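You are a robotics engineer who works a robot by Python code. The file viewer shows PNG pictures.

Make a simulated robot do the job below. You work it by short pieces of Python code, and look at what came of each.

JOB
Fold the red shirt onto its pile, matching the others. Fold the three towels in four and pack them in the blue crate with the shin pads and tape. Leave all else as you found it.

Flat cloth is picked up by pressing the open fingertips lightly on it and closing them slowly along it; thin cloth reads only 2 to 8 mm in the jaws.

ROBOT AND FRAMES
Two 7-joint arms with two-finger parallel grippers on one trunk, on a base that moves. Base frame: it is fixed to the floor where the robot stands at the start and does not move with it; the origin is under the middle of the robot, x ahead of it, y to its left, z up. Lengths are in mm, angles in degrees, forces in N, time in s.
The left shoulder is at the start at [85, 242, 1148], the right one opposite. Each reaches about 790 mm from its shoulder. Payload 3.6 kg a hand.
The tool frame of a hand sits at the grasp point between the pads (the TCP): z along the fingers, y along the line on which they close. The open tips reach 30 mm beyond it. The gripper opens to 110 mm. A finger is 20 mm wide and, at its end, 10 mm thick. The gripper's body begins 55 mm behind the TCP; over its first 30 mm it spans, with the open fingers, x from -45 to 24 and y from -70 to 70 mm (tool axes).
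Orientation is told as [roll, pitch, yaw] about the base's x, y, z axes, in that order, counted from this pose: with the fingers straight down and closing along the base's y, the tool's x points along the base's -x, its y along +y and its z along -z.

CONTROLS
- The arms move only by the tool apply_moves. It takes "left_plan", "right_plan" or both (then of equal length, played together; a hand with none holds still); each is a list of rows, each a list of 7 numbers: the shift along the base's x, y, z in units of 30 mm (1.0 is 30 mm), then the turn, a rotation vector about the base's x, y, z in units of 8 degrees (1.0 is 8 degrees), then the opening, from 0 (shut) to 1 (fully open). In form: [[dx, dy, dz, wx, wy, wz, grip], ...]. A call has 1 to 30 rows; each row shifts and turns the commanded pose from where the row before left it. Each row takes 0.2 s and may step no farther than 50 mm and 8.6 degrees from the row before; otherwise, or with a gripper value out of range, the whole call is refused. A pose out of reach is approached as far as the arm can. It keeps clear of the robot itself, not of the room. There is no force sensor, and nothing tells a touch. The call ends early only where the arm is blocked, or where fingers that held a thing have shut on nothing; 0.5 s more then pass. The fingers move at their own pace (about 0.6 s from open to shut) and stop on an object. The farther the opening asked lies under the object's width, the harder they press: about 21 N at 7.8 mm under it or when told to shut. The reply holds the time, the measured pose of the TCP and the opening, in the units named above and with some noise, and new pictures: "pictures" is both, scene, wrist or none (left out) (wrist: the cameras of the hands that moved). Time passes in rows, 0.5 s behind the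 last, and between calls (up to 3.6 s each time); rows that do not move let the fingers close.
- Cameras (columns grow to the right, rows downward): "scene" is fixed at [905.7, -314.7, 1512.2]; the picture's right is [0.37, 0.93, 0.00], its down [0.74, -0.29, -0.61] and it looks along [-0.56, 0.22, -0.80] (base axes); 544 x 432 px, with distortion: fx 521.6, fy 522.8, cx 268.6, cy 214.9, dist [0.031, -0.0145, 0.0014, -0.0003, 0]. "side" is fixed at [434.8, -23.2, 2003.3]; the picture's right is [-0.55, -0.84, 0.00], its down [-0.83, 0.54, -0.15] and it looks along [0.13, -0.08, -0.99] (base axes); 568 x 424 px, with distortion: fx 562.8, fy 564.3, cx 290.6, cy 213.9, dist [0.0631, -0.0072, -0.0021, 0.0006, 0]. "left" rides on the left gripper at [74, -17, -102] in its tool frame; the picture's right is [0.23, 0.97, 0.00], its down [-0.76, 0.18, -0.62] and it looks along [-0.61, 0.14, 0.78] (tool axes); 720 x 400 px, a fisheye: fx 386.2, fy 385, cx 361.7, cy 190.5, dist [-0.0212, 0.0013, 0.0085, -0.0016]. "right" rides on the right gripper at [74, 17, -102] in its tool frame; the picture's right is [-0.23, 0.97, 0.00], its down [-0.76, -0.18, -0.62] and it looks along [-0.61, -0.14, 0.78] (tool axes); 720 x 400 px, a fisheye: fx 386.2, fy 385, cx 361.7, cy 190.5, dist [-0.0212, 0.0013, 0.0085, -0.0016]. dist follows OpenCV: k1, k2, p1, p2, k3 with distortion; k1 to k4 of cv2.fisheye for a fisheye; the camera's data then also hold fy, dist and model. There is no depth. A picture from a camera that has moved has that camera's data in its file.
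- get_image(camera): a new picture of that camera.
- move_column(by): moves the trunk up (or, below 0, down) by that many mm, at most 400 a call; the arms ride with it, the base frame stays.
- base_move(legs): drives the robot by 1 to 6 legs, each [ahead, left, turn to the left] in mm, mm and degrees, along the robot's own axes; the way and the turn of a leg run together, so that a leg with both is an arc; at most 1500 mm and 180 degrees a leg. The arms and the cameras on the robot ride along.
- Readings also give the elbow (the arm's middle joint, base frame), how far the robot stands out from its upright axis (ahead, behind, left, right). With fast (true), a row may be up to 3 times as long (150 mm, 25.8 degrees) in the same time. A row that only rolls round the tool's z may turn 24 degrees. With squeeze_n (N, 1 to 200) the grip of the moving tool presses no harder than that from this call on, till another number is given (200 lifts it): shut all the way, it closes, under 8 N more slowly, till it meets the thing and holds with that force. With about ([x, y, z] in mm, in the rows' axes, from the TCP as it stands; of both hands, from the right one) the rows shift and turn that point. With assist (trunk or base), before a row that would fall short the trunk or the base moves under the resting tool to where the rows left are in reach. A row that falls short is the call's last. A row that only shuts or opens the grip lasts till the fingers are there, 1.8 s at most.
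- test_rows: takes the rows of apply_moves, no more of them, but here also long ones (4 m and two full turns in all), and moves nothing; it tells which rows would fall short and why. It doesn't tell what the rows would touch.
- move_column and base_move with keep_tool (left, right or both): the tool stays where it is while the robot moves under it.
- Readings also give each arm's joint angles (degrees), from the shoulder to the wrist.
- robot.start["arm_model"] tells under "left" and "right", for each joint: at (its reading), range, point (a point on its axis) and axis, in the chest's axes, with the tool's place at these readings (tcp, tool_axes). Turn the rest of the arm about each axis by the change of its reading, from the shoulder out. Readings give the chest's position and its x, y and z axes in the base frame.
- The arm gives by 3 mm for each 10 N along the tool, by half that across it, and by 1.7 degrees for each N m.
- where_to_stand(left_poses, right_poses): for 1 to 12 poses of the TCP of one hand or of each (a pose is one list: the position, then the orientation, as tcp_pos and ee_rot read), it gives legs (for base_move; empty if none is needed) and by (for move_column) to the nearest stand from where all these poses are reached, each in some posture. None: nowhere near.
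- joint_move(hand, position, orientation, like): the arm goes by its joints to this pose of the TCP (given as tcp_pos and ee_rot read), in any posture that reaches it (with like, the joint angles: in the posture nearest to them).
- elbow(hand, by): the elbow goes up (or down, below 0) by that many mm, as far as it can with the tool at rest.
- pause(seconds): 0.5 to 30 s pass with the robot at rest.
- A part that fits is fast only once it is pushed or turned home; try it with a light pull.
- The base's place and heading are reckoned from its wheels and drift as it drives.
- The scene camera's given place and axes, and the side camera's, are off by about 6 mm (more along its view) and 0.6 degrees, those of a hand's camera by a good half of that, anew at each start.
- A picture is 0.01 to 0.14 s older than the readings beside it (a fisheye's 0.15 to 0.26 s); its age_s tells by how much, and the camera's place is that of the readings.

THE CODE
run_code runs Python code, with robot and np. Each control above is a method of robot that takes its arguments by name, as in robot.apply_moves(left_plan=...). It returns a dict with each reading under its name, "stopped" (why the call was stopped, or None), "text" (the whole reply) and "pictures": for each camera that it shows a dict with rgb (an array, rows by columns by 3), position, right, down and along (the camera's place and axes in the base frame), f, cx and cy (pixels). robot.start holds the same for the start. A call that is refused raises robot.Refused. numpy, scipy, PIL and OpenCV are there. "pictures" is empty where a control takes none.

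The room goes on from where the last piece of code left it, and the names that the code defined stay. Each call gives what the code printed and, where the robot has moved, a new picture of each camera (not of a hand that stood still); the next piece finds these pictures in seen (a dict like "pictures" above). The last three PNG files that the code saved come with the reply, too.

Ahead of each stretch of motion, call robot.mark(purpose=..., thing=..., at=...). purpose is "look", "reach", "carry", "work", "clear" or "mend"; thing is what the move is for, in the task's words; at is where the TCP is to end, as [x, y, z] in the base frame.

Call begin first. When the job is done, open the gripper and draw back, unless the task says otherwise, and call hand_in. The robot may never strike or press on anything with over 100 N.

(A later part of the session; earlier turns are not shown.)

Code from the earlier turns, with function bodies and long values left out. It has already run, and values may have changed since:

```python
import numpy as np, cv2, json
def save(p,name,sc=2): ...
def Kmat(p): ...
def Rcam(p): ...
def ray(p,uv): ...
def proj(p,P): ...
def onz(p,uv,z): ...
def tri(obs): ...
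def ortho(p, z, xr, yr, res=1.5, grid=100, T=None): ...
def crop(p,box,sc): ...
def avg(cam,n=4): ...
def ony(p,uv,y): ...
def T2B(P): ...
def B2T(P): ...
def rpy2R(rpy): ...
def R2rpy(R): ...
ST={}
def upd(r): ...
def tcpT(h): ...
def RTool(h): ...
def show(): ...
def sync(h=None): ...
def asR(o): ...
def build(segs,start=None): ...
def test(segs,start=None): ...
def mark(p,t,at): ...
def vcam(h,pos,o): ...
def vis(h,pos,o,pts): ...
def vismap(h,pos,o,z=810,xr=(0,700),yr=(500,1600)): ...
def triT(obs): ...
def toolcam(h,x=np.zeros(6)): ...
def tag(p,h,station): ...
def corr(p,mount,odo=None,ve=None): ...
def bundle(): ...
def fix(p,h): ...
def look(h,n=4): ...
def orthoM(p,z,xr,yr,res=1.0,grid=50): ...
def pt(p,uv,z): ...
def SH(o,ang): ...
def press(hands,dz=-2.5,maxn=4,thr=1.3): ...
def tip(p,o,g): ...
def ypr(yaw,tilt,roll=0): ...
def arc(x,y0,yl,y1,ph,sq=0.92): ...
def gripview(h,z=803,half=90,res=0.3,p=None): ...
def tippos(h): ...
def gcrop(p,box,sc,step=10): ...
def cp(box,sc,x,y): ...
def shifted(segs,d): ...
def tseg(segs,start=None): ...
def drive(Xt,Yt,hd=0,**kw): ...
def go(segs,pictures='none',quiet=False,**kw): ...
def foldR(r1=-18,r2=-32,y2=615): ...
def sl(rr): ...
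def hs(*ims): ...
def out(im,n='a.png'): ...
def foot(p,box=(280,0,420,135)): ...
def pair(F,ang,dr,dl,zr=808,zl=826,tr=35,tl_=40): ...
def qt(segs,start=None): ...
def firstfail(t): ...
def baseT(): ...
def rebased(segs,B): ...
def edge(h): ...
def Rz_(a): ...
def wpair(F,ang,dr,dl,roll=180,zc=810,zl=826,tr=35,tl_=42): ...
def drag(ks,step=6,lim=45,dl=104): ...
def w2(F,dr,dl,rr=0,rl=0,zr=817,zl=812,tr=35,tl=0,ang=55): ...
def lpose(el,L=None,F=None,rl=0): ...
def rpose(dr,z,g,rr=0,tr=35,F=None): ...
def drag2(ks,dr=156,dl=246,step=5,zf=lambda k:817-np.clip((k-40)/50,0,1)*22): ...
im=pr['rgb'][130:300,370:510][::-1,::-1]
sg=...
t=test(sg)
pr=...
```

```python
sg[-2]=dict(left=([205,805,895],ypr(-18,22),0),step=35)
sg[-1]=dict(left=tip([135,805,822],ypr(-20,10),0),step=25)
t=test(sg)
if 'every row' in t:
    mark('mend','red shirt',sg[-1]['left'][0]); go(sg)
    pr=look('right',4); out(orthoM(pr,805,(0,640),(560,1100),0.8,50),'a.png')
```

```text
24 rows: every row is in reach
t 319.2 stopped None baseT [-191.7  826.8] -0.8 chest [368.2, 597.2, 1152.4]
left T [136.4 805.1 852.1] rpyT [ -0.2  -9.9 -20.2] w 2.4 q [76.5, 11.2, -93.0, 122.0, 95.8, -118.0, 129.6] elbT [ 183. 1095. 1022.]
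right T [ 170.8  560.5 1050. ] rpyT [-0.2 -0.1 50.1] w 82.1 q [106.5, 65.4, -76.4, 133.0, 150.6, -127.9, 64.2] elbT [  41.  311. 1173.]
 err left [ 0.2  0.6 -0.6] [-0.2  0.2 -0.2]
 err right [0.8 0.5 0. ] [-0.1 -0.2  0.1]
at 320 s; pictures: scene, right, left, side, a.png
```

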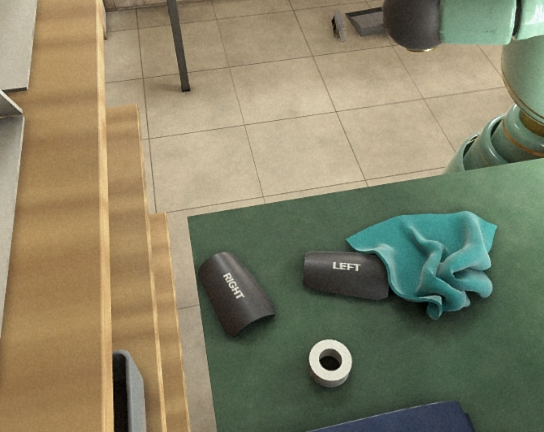

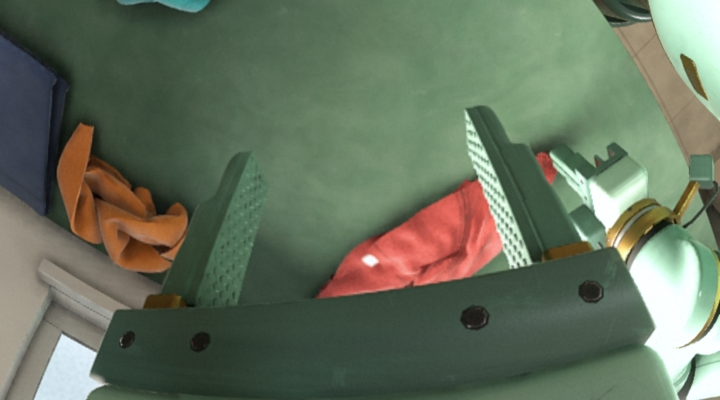

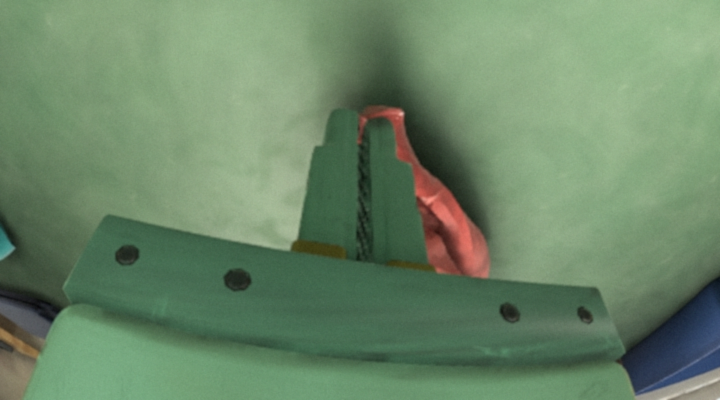

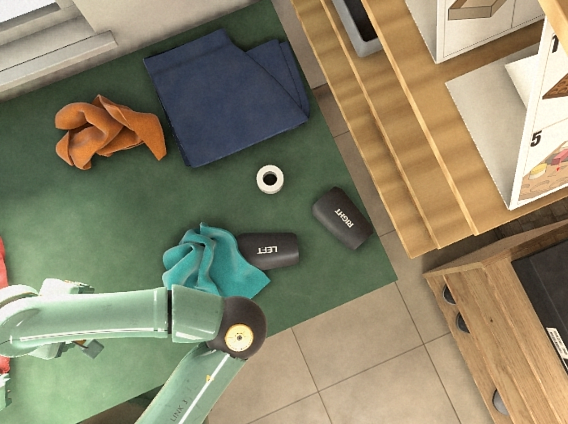

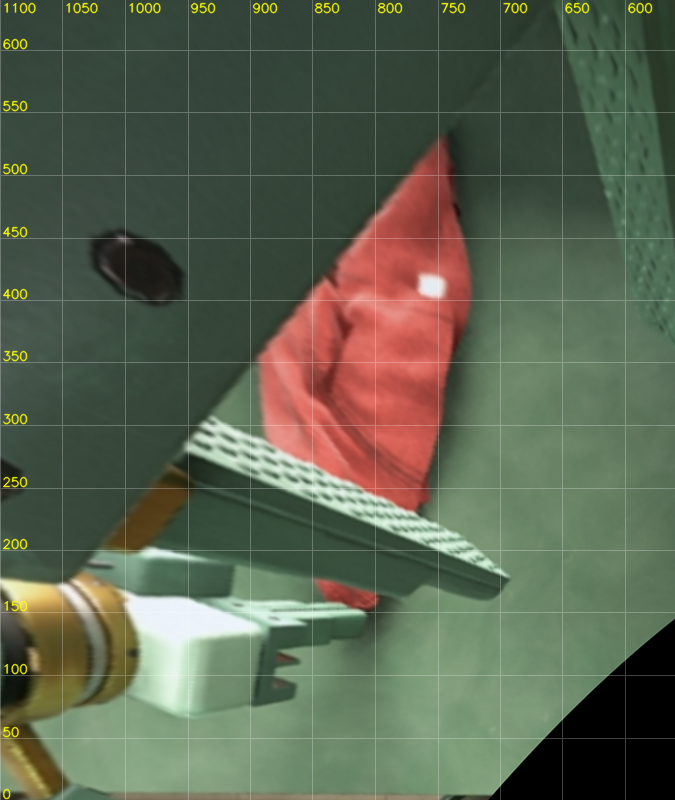

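```python
sg=[dict(left=(tcpT('left')+[-2,0,-6],None,0.3),n=2),dict(left=([135,815,900],ypr(-15,5),0.7),step=30),dict(left=([170,835,1000],ypr(-5,-8),1.0),right=([250,590,1010],ypr(80,0),1.0),step=35)]
t=test(sg)
if 'every row' in t:
    mark('mend','red shirt',sg[-1]['left'][0]); go(sg)
    pr=look('right',4); pl=look('left',4)
    out(hs(orthoM(pl,815,(80,600),(660,980),0.6,20),orthoM(pr,815,(80,600),(660,980),0.6,20)),'a.png')
```

```text
8 rows: every row is in reach
t 322.2 stopped None baseT [-191.7  826.8] -0.8 chest [368.4, 597.2, 1151.5]
left T [170.2 835.4 999.8] rpyT [ 0.1  8.1 -5. ] w 109.9 q [100.7, 15.8, -82.7, 112.9, 141.3, -118.5, 134.1] elbT [ 208. 1121. 1153.]
right T [ 252.3  591.  1010.2] rpyT [-0.2  0.1 80.1] w 109.9 q [92.9, 51.7, -70.6, 117.2, 139.6, -131.3, 31.7] elbT [ 103.  353. 1130.]
 err left [ 0.2  0.4 -0.2] [ 0.1  0.1 -0. ]
 err right [2.3 1.  0.2] [-0.1 -0.2  0.1]
at 322 s; pictures: scene, right, left, side, a.png
```

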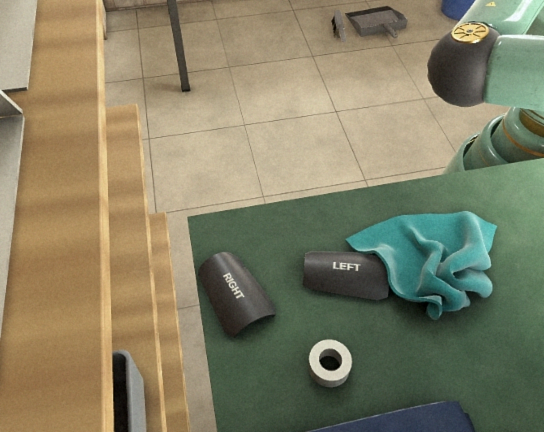

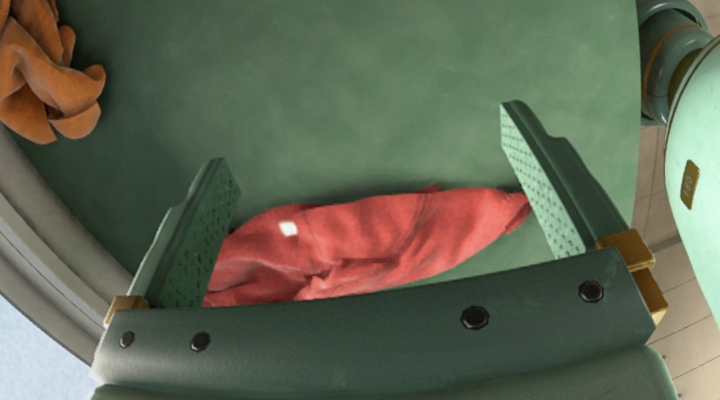

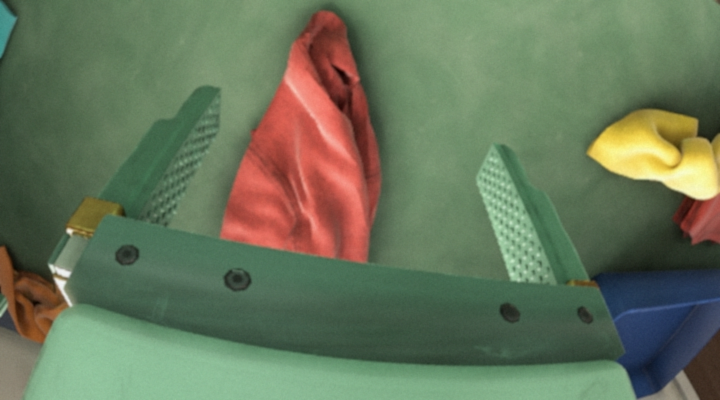

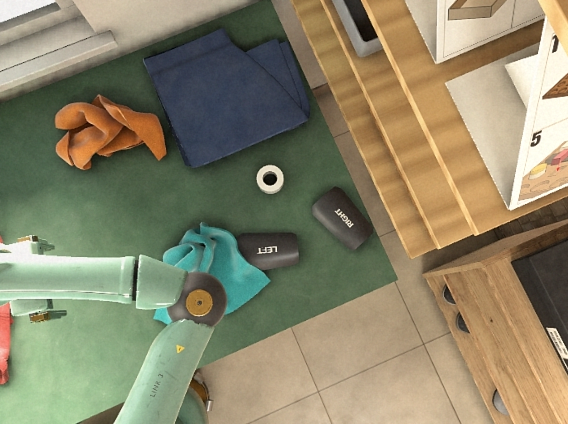

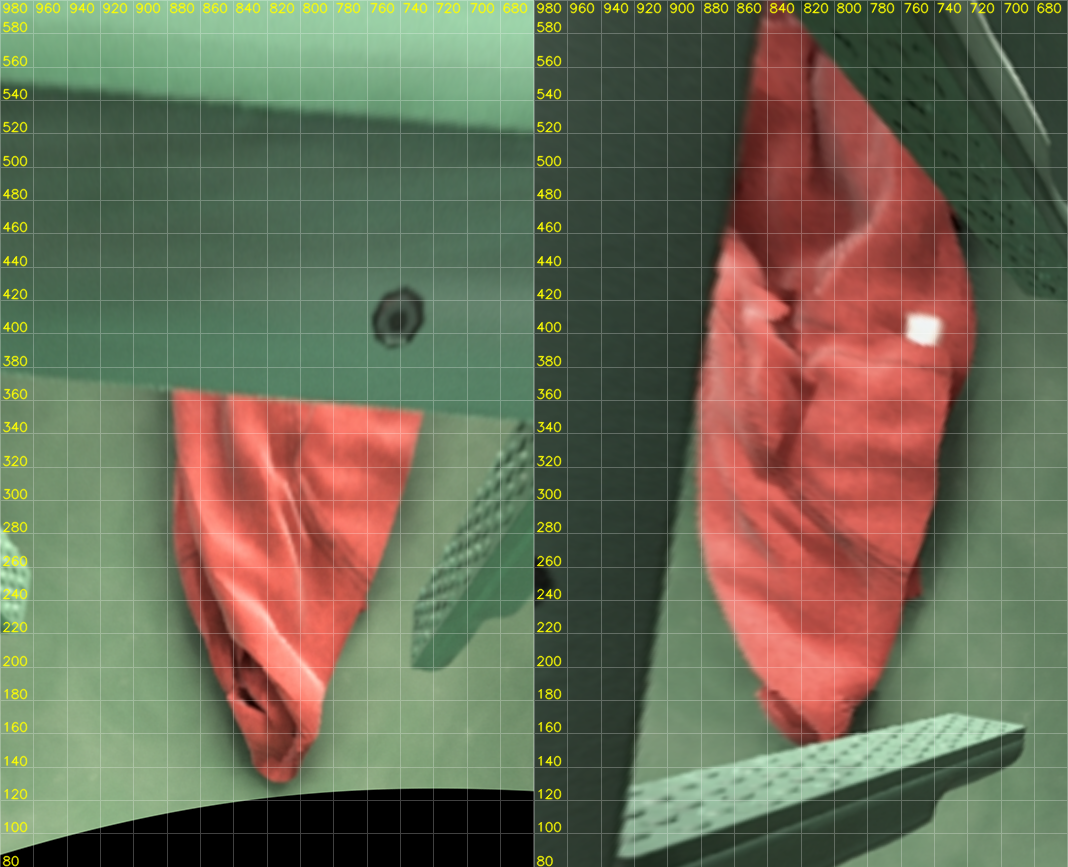

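```python
def enh(p,box,sc,rot=False):
    im=p['rgb'][box[1]:box[3],box[0]:box[2]].astype(np.float32)
    g=im.mean(2); g=cv2.resize(g,None,fx=sc,fy=sc,interpolation=cv2.INTER_CUBIC)
    b=cv2.GaussianBlur(g,(0,0),6*sc); o=np.clip(128+(g-b)*4+(b-b.mean())*0.8,0,255).astype(np.uint8)
    o=cv2.cvtColor(o,cv2.COLOR_GRAY2RGB)
    for u in range((box[0]//20+1)*20,box[2],20): cv2.putText(o,str(u),(int((u-box[0]+.5)*sc)-12,12),0,0.4,(255,255,0),1); cv2.line(o,(int((u-box[0]+.5)*sc),14),(int((u-box[0]+.5)*sc),22),(255,255,0))
    for v in range((box[1]//20+1)*20,box[3],20): cv2.putText(o,str(v),(10,int((v-box[1]+.5)*sc)+4),0,0.4,(255,255,0),1); cv2.line(o,(0,int((v-box[1]+.5)*sc)),(8,int((v-box[1]+.5)*sc)),(255,255,0))
    return o
out(hs(gcrop(pl,(200,0,400,270),3,20),enh(pl,(200,0,400,270),3)),'a.png')
out(np.vstack([gcrop(pr,(190,170,550,320),3,20),enh(pr,(190,170,550,320),3)]),'b.png')
```

```text
at 322 s; pictures: a.png, b.png
```

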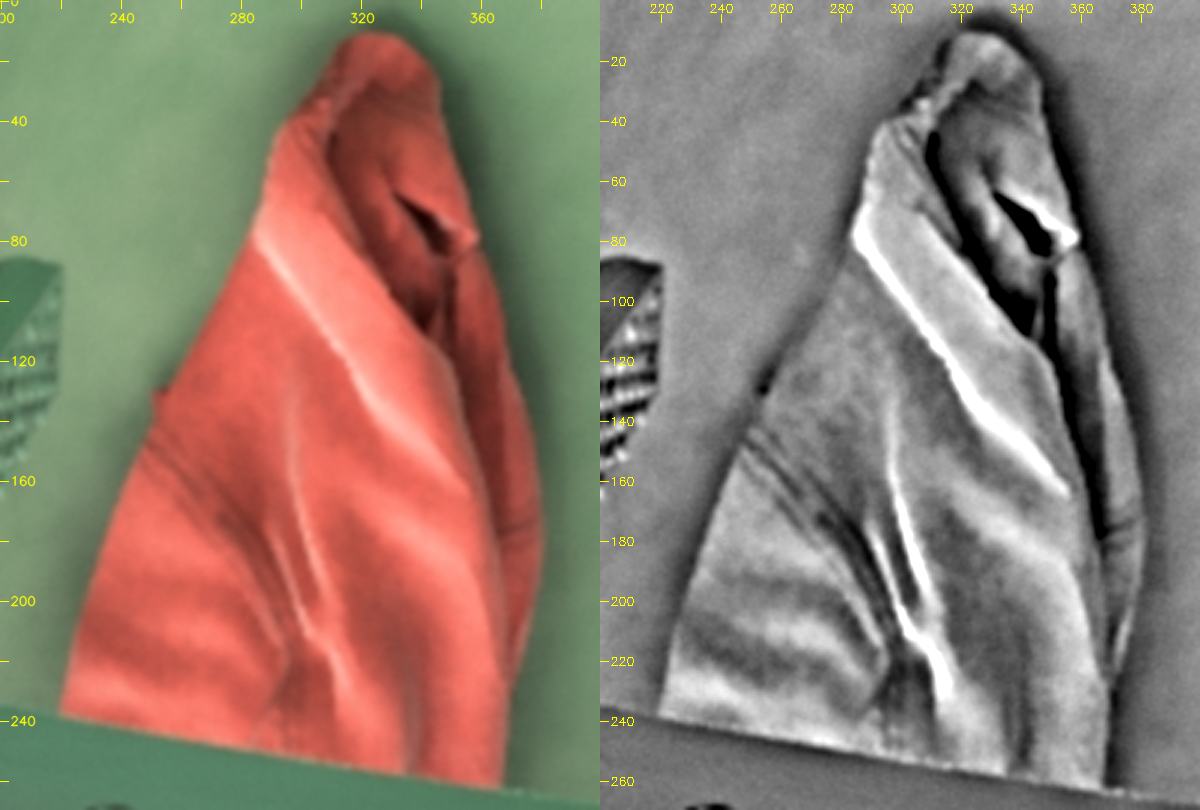

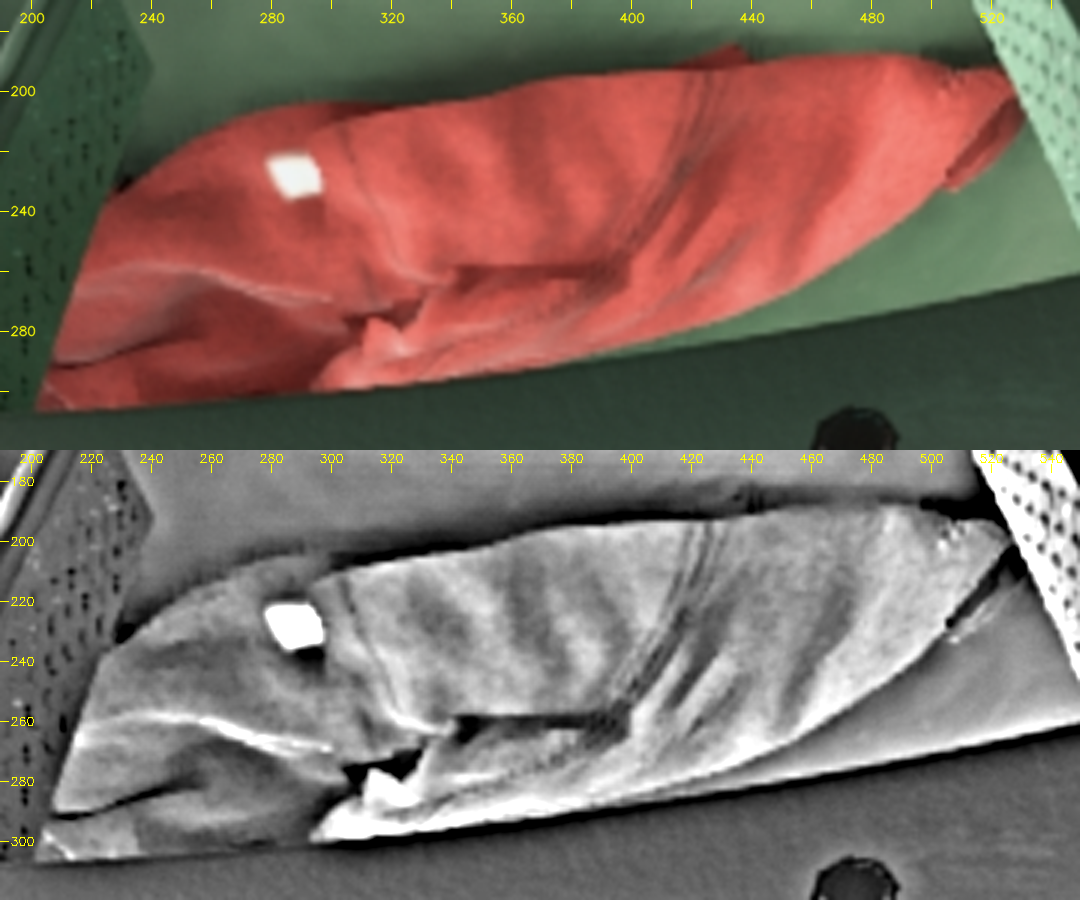

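```python
for nm,a,b in [('seam top',(247,144),(424,192)),('armpit',(297,222),(396,260)),('small corner',(251,130),(436,185)),('left neck pt',(357,79),(505,232)),('seam mid',(275,177),(411,232)),('kink',(284,79),(487,188))]:
    print(nm,triT([(pl,a),(pr,b)]))
for z in (805,820): print(z,pt(pl,(380,175),z).round(1),pt(pl,(368,175),z).round(1),pt(pl,(372,120),z).round(1),pt(pl,(374,210),z).round(1))
for z in (815,830): print(z,pt(pr,(297,212),z).round(1),pt(pr,(340,204),z).round(1),pt(pr,(380,194),z).round(1))
```

```text
seam top (array([253.6, 756.6, 809.2]), [3.1, 3.1])
armpit (array([304.3, 806.4, 842.2]), [0.6, 0.6])
small corner (array([241.5, 758.4, 802.9]), [2.0, 2.0])
left neck pt (array([184.6, 843.4, 813.7]), [2.3, 2.3])
seam mid (array([276.5, 785.3, 826.7]), [5.4, 5.4])
kink (array([193. , 784.4, 801.3]), [1.2, 1.2])
805 [270.  875.6 805. ] [271.2 864.9 805. ] [218.5 860.5 805. ] [308.2 876.1 805. ]
820 [262.  873.1 820. ] [263.3 862.8 820. ] [213.2 858.7 820. ] [298.4 873.6 820. ]
815 [382.4 729.9 815. ] [337.2 736.7 815. ] [296.1 739.7 815. ]
830 [374. 719. 830.] [331.1 725.4 830. ] [292.2 728.3 830. ]
at 322 s; pictures: none, as the robot has not moved
```

```python
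R=ypr(-84,0)
sg=[dict(left=tip([250,885,900],ypr(-60,0),0.5),step=30),dict(left=tip([268,884,842],R,36/110),step=25)]
t=test(sg)
if 'every row' in t:
    mark('mend','red shirt, left shoulder',tip([268,874,802],R,0)[0]); go(sg)
    pl3=look('left',4); out(hs(gcrop(pl3,(220,0,520,260),2,20),enh(pl3,(220,0,520,260),2)),'a.png'); out(orthoM(pl3,806,(170,380),(780,930),0.3,20),'b.png')
```

```text
10 rows: every row is in reach
t 324.7 stopped None baseT [-191.7  826.8] -0.8 chest [368.2, 597.2, 1151.4]
left T [267.6 884.7 871.3] rpyT [ -0.1  -0.1 -83.9] w 36.0 q [65.7, 19.2, -63.6, 102.9, 112.5, -138.4, 40.8] elbT [ 157. 1142.  986.]
right T [ 252.   590.9 1010.5] rpyT [-0.2  0.1 80.1] w 109.9 q [92.9, 51.7, -70.6, 117.2, 139.7, -131.3, 31.8] elbT [ 103.  353. 1130.]
 err left [-0.4  0.7 -0.7] [-0.1  0.1  0.1]
at 325 s; pictures: scene, left, side, a.png, b.png
```

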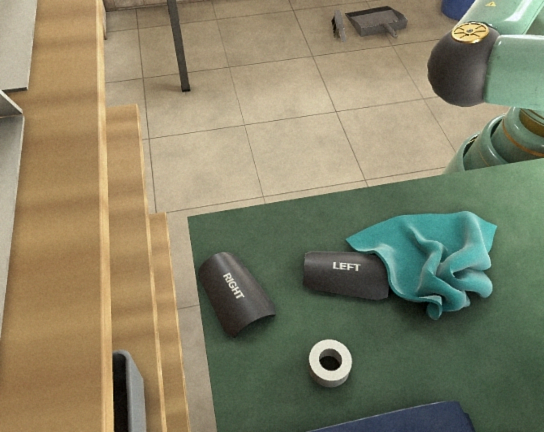

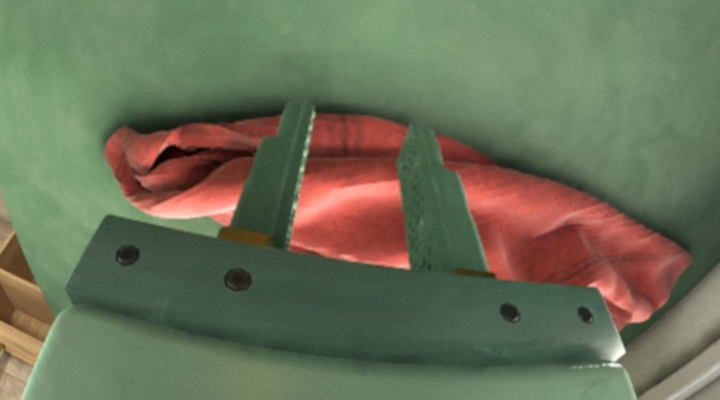

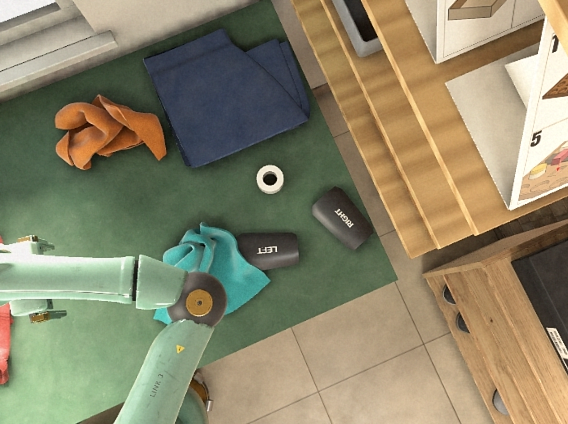

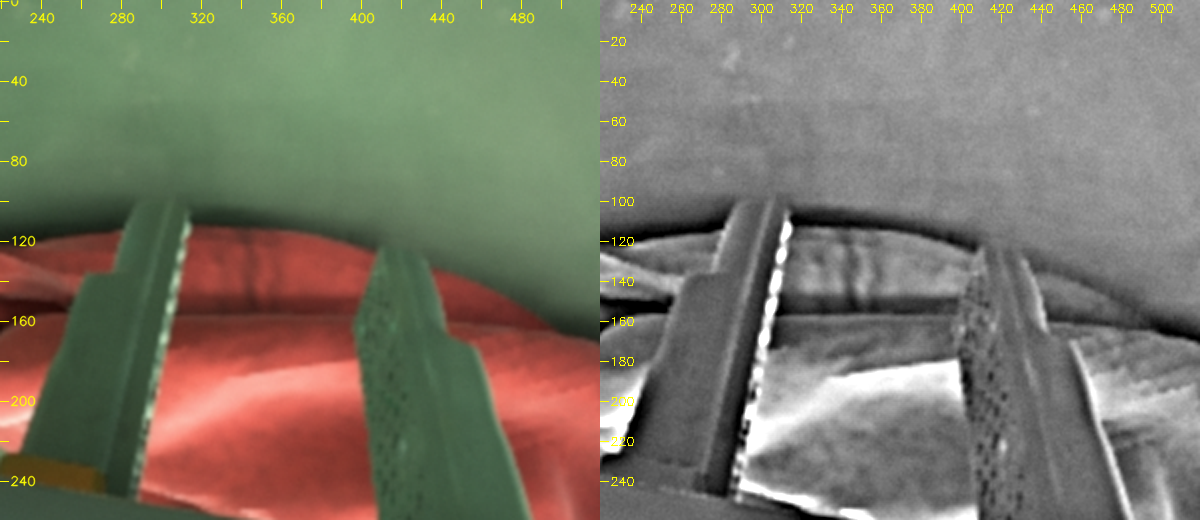

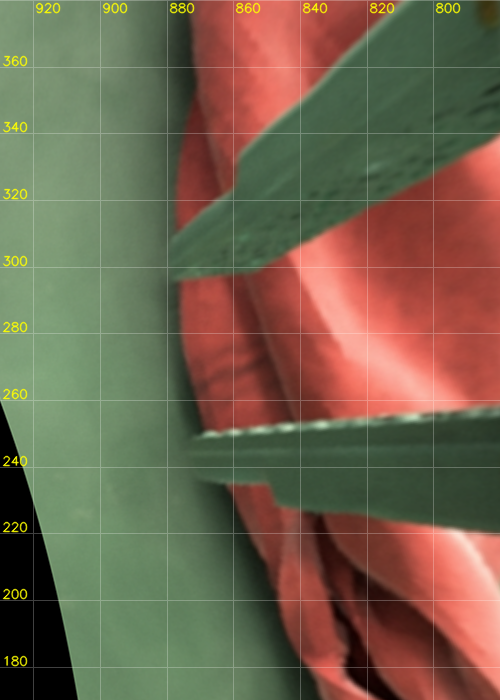

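```python
print(triT([(pl,(380,175)),(pl3,(343,113))]))
R=ypr(-76,0); P=np.array([272,868.])
mark('mend','red shirt, left shoulder',tip([*P,802],R,0)[0])
go([dict(left=tip([271,872,814],R,34/110),step=16),dict(left=tip([*P,802.5],R,34/110),step=7)])
print(edge('left'))
```

```text
(array([264. , 874.9, 813.1]), [1.7, 1.7])
t 325.9 stopped None baseT [-191.7  826.8] -0.8 chest [368.1, 597.6, 1151.5]
left T [272.4 869.1 833.2] rpyT [ -0.1   0.  -75.9] w 33.1 q [61.2, 15.6, -63.6, 97.2, 102.5, -133.6, 41.9] elbT [ 146. 1123.  964.]
right T [ 251.5  590.7 1011. ] rpyT [-0.2  0.1 80.1] w 109.9 q [93.0, 51.8, -70.6, 117.3, 139.7, -131.3, 31.8] elbT [ 103.  353. 1130.]
 err left [0.4 1.1 0.7] [-0.   0.1  0.1]
[272.38567326 869.06820011 803.20004569]
at 326 s; pictures: scene, left, side
```

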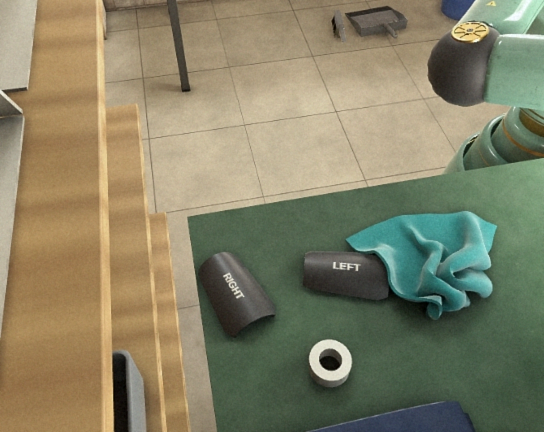

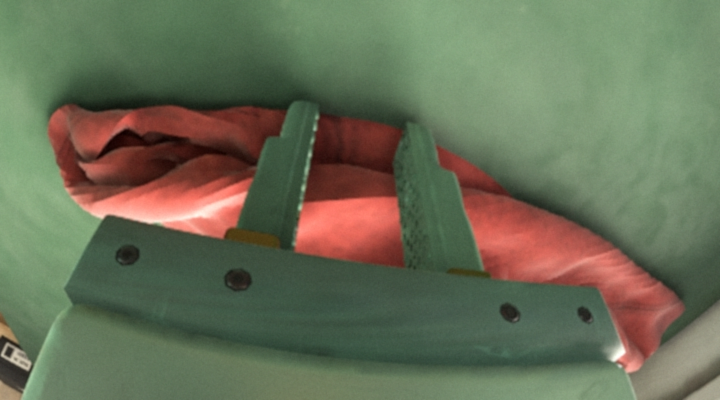

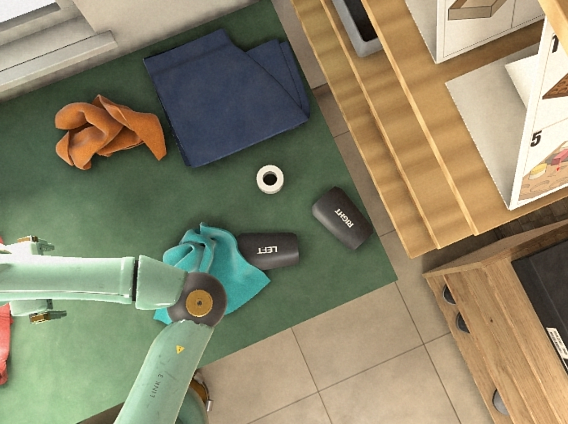

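```python
go([dict(left=tip([272,867.5,801.2],R,34/110),n=1),dict(left=tip([272,867.5,801.2],R,0),n=6),dict(left=tip([272,867.5,801.2],R,0),n=1)])
if ST['left_gripper_width']>1.5:
    mark('mend','red shirt, left shoulder',[245,960,855])
    go([dict(left=tip([272,874,816],R,0),step=8),dict(left=tip([245,950,825],ypr(-40,0),0),step=20)])
    pr=look('right',4); out(hs(gcrop(pr,(190,150,550,320),2,20)),'a.png'); out(orthoM(pr,808,(80,600),(660,980),0.6,20),'b.png')
```

```text
t 333.7 stopped None baseT [-191.7  826.8] -0.8 chest [367.9, 597.2, 1151.4]
left T [272.1 867.3 833.3] rpyT [ -0.1  -0.3 -75.8] w 7.2 q [61.1, 15.5, -63.6, 97.3, 102.2, -133.3, 41.8] elbT [ 146. 1122.  963.]
right T [ 251.2  590.4 1011. ] rpyT [-0.2  0.1 80.1] w 109.9 q [93.0, 51.8, -70.6, 117.3, 139.7, -131.3, 31.8] elbT [ 102.  353. 1130.]
 err left [ 0.1 -0.2  2.1] [-0.3  0.   0.2]
t 335.8 stopped None baseT [-191.7  826.8] -0.8 chest [368.3, 597.2, 1151.9]
left T [244.8 950.4 854.8] rpyT [ -0.1  -0.3 -40. ] w 2.6 q [63.0, 32.8, -65.1, 113.6, 109.0, -130.0, 78.3] elbT [ 129. 1211.  990.]
right T [ 251.7  590.4 1010.7] rpyT [-0.2  0.1 80.1] w 109.9 q [92.8, 51.8, -70.6, 117.2, 139.6, -131.3, 31.7] elbT [ 102.  353. 1130.]
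 err left [-0.2  0.4 -0.2] [-0.3 -0.2 -0. ]
at 336 s; pictures: scene, left, side, a.png, b.png
```

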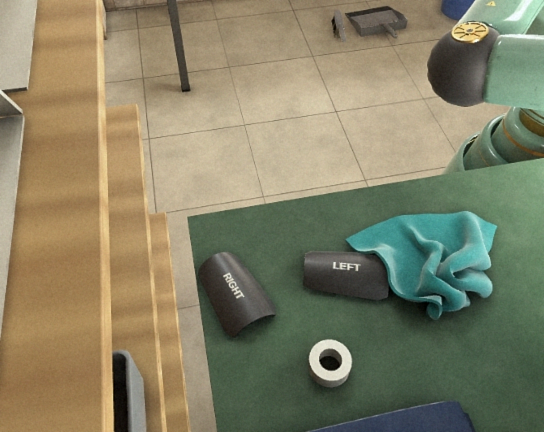

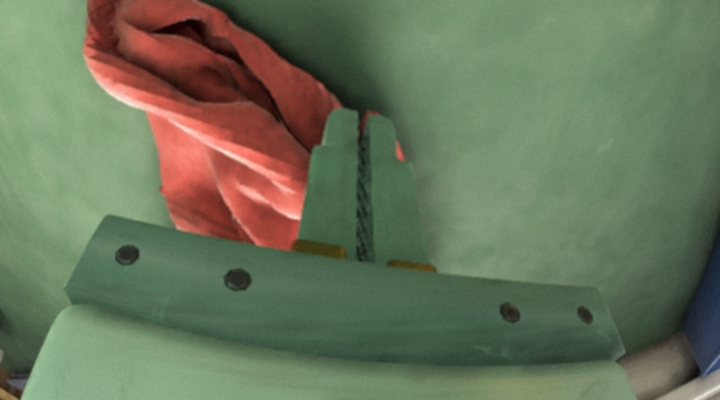

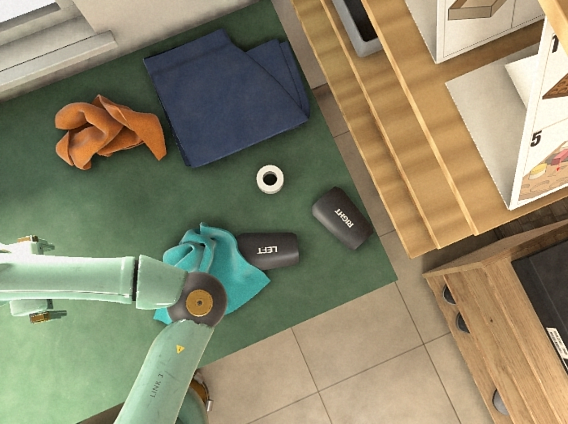

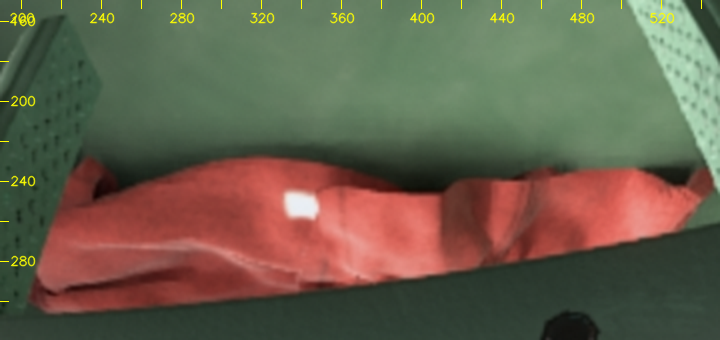

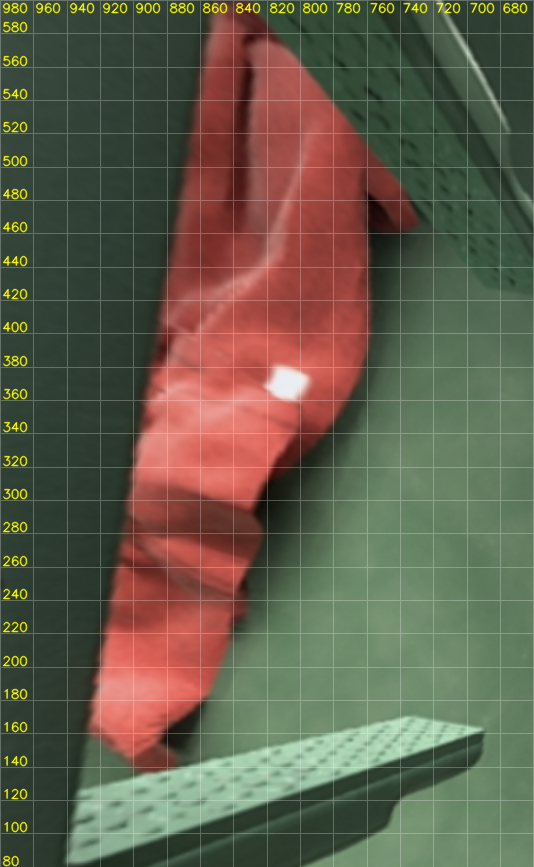

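```python
pr1=pr
sg=[dict(right=tip([280,740,900],ypr(72,12),0.5),left=tip([245,950,825],ypr(-50,22),0),step=35),dict(right=tip([283,790,868],ypr(72,15),0.45),step=25)]
fin=[dict(right=tip([292,835,815],ypr(72,20),0.45))]
print(qt(sg+fin))
t=test(sg)
if 'every row' in t:
    mark('mend','red shirt, right shoulder',fin[0]['right'][0]); go(sg)
    pr=look('right',4); out(hs(gcrop(pr,(220,40,520,280),2,20),enh(pr,(220,40,520,280),2)),'a.png'); out(hs(gcrop(pr1,(340,210,520,300),5,20)),'b.png')
```

```text
every row is in reach
8 rows: every row is in reach
t 338.1 stopped None baseT [-191.7  826.8] -0.8 chest [368.4, 597.2, 1151.0]
left T [244.2 952.  856.4] rpyT [  0.2 -21.6 -50.1] w 2.6 q [44.7, 39.2, -49.0, 125.8, 84.5, -109.3, 49.4] elbT [  62. 1245.  947.]
right T [284.7 792.3 900.4] rpyT [ -0.1 -14.7  72. ] w 50.9 q [72.7, 22.4, -68.0, 104.2, 102.5, -110.7, 36.6] elbT [ 160.  487. 1018.]
 err left [0.7 0.1 0. ] [ 0.4  0.1 -0. ]
 err right [1.3 1.  1. ] [-0.3  0.  -0. ]
at 338 s; pictures: scene, right, left, side, a.png, b.png
```

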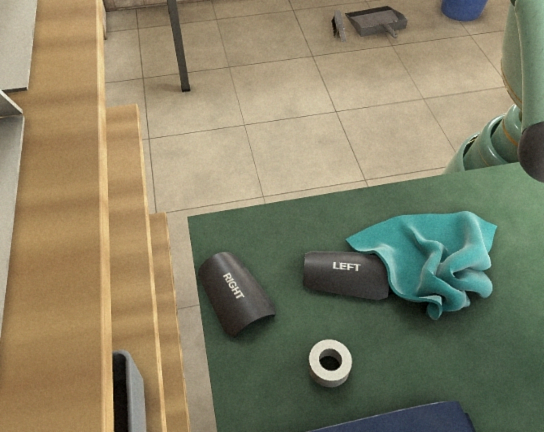

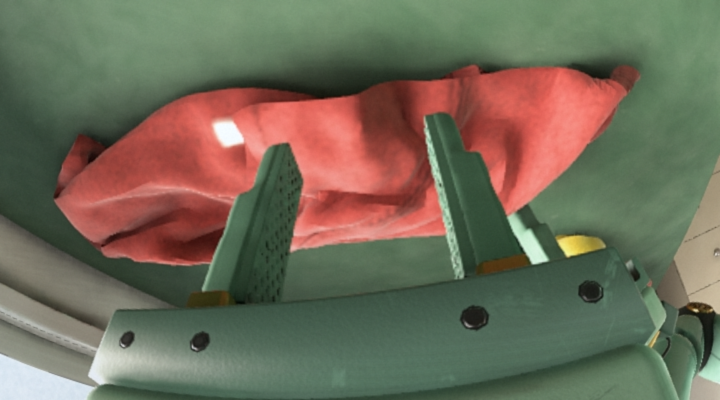

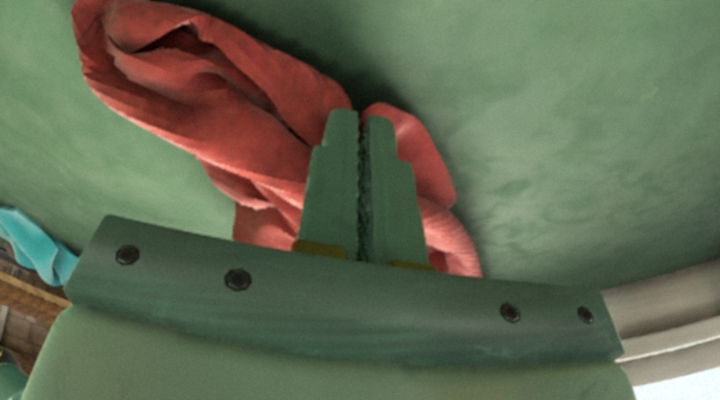

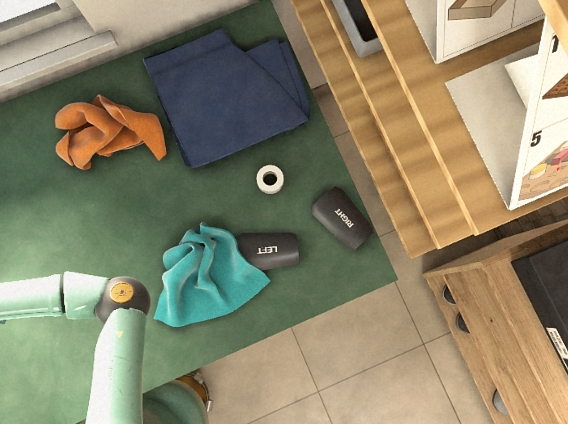

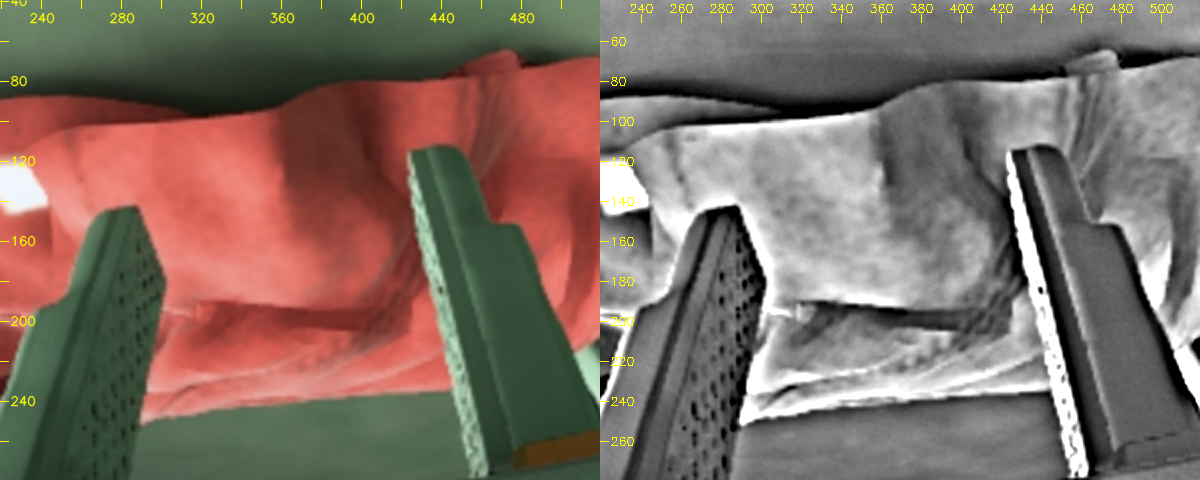

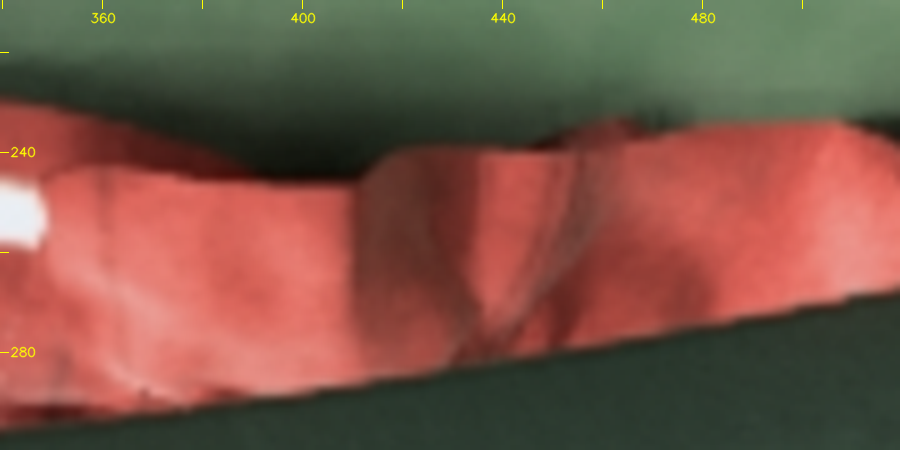

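```python
for nm,a,b in [('cuff stitch',(360,243),(256,103)),('step top',(410,246),(358,92)),('valley',(424,239),(390,80)),('seam',(456,238),(459,76)),('corner',(465,234),(476,65)),('white',(340,253),(228,132)),('kink',(506,234),(565,68))]:
    print(nm,triT([(pr1,a),(pr,b)]))
```

```text
cuff stitch (array([335. , 784.5, 825.8]), [0.8, 0.8])
step top (array([286.5, 801. , 834. ]), [0.4, 0.4])
valley (array([273.9, 812.7, 819. ]), [0.5, 0.5])
seam (array([242.7, 838.7, 806.1]), [1.1, 1.1])
corner (array([231.6, 836.9, 805.6]), [1.1, 1.1])
white (array([360.9, 790.4, 826. ]), [0.8, 0.8])
kink (array([183.1, 865. , 801.5]), [1.8, 1.8])
at 338 s; pictures: none, as the robot has not moved
```

```python
R=ypr(62,12); P=np.array([287,810.])
sg=[dict(right=tip([285,803,842],R,46/110),step=20),dict(right=tip([*P,804],R,46/110),step=13),dict(right=tip([*P,804],R,0),n=6),dict(right=tip([*P,804],R,0),n=1)]
t=test(sg)
if 'every row' in t:
    mark('mend','red shirt, right shoulder',sg[-1]['right'][0]); go(sg)
```

```text
12 rows: every row is in reach
t 346.5 stopped None baseT [-191.7  826.8] -0.8 chest [368.5, 597.4, 1151.0]
left T [244.1 952.1 856.3] rpyT [  0.2 -21.6 -50.1] w 2.6 q [44.7, 39.2, -49.0, 125.8, 84.5, -109.3, 49.4] elbT [  62. 1245.  947.]
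right T [289.1 811.7 835.7] rpyT [ -0.2 -11.9  62.2] w 8.6 q [68.0, 17.3, -72.6, 96.8, 91.2, -106.0, 42.6] elbT [154. 514. 991.]
 err right [1.4 0.4 0.7] [-0.2 -0.1  0.2]
at 347 s; pictures: scene, right, side
```

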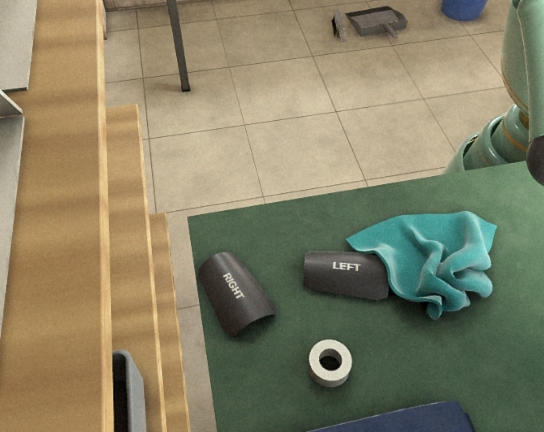

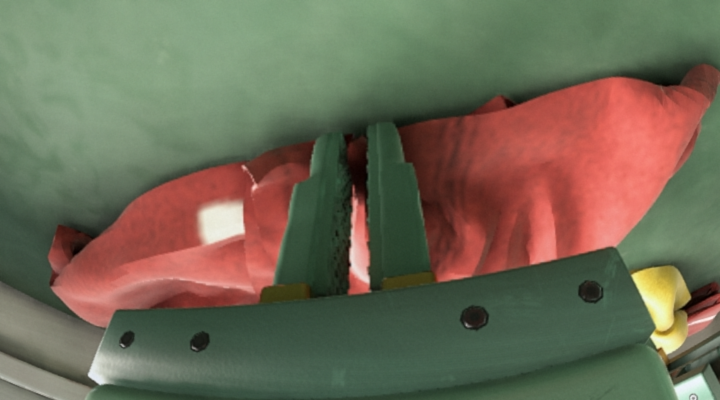

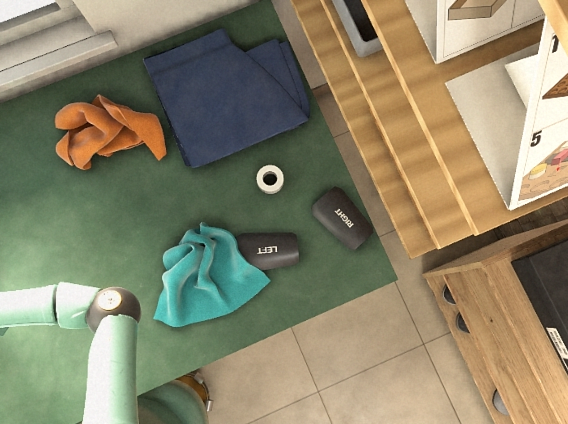

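```python
sg=[dict(right=tip([288,800,830],ypr(60,12),0),step=13),dict(right=tip([275,735,870],ypr(35,15),0),left=tip([250,950,860],ypr(-35,18),0),step=22),dict(right=tip([270,670,910],ypr(10,20),0),left=tip([250,950,910],ypr(-10,20),0),step=22)]
t=test(sg)
if 'every row' in t:
    mark('mend','red shirt',sg[-1]['right'][0]); go(sg)
```

```text
11 rows: every row is in reach
t 349.3 stopped None baseT [-191.7  826.8] -0.8 chest [368.3, 597.3, 1151.6]
left T [249.3 951.  940.8] rpyT [  0.1 -20.   -9.9] w 2.2 q [69.5, 36.9, -62.6, 130.3, 104.2, -132.8, 118.4] elbT [ 136. 1231. 1024.]
right T [270.4 669.9 941.9] rpyT [  0.1 -19.8   9.9] w 3.8 q [79.8, 43.4, -72.3, 126.2, 99.3, -114.6, 104.2] elbT [ 122.  387. 1070.]
 err left [ 0.6  0.8 -0.6] [ 0.1 -0.   0.1]
 err right [1.7 0.1 0.5] [ 0.1  0.2 -0.1]
at 349 s; pictures: scene, right, left, side
```

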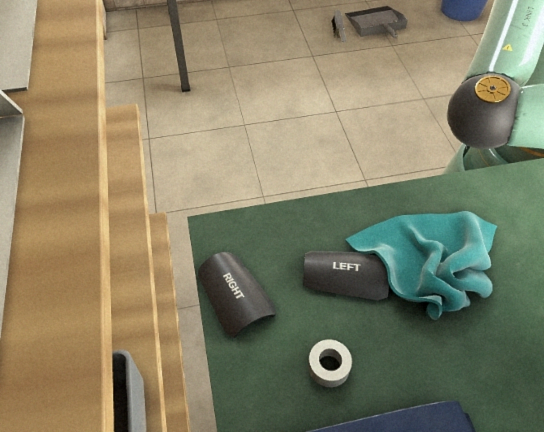

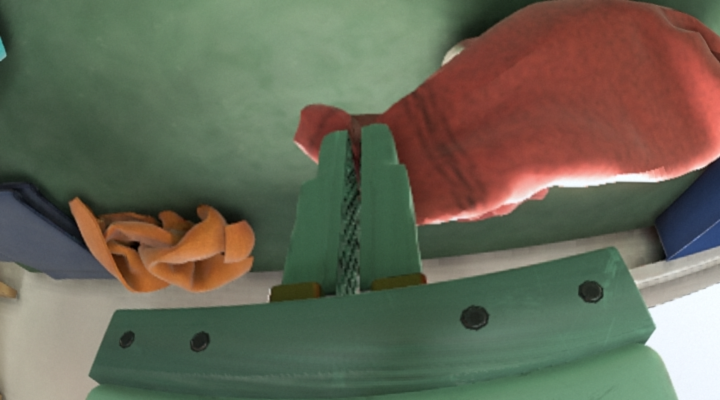

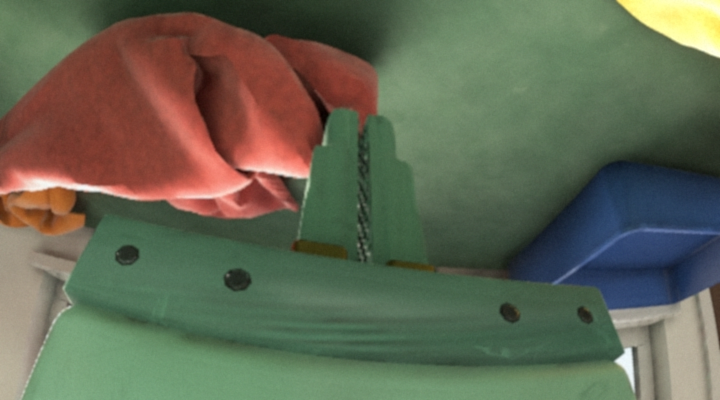

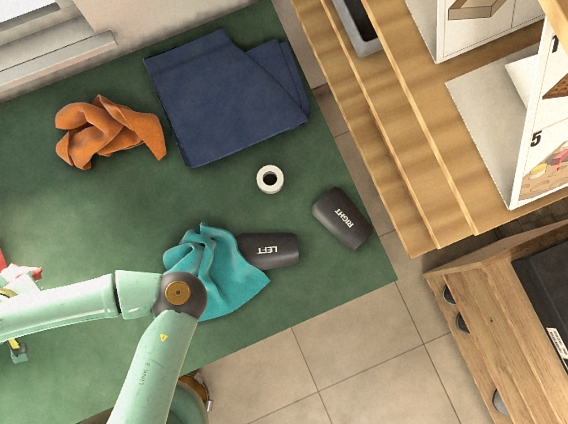

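```python
sg=[dict(right=tip([340,660,1080],ypr(8,40),0),left=tip([335,955,1095],ypr(-8,40),0),step=30),
    dict(right=tip([430,655,1285],ypr(5,62),0),left=tip([430,958,1310],ypr(-5,62),0),step=30)]
t=test(sg)
if 'every row' in t:
    mark('mend','red shirt',sg[-1]['right'][0]); go(sg)
```

```text
15 rows: every row is in reach
t 354.5 stopped None baseT [-191.7  826.8] -0.8 chest [368.2, 597.4, 1151.8]
left T [ 408.4  961.  1331. ] rpyT [ -0. -62.  -5.] w 2.2 q [104.4, 19.1, -38.9, 95.7, 88.4, -134.7, 90.1] elbT [ 198. 1148. 1192.]
right T [ 409.3  653.  1307.7] rpyT [ -0.4 -62.    5.1] w 3.8 q [108.5, 31.3, -51.6, 99.5, 89.2, -116.6, 85.5] elbT [ 162.  438. 1206.]
 err left [ 0.3  1.1 -1.5] [-0. -0. -0.]
 err right [ 1.3 -0.1  0.2] [-0.2 -0.  -0.3]
at 355 s; pictures: scene, right, left, side
```

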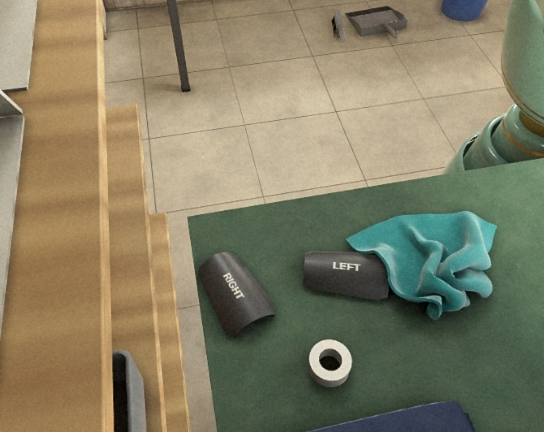

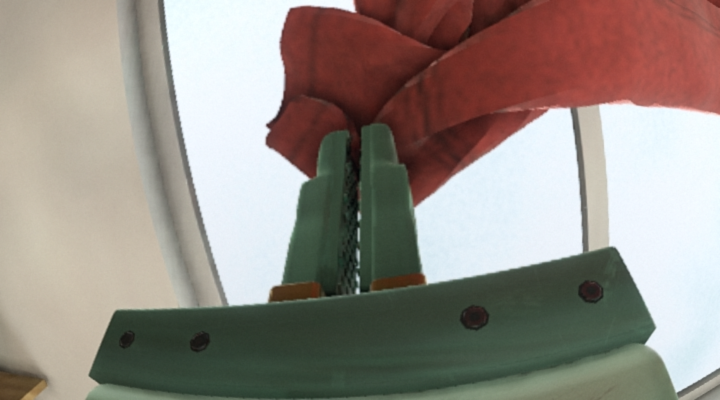

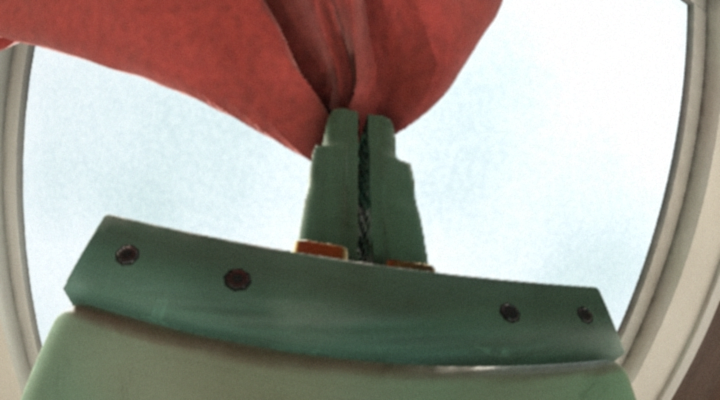

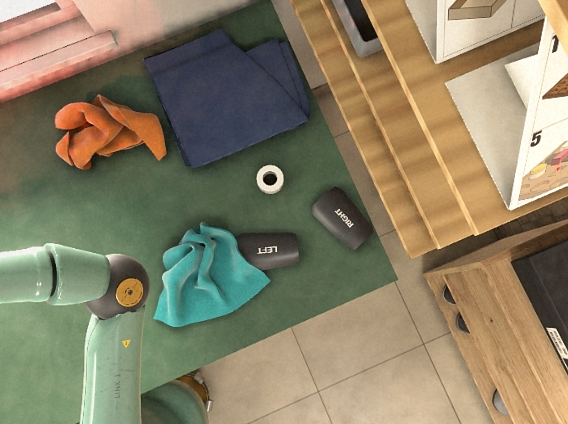

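```python
pr=look('right',4); pl=look('left',4)
A=edge('left'); B=edge('right'); ims=[]
for p in (pl,pr):
    im=np.clip((p['rgb']/255.)**0.6*255,0,255).astype(np.uint8).copy()
    for k in np.linspace(0,1,16):
        u=proj(p,T2B(A+(B-A)*k))[0]; cv2.circle(im,(int(u[0]),int(u[1])),2,(0,255,0),-1)
    ims.append(cv2.resize(im[:260][::-1,::-1],None,fx=1.5,fy=1.5))
out(np.vstack(ims),'a.png')
```

```text
at 358 s; pictures: a.png
```

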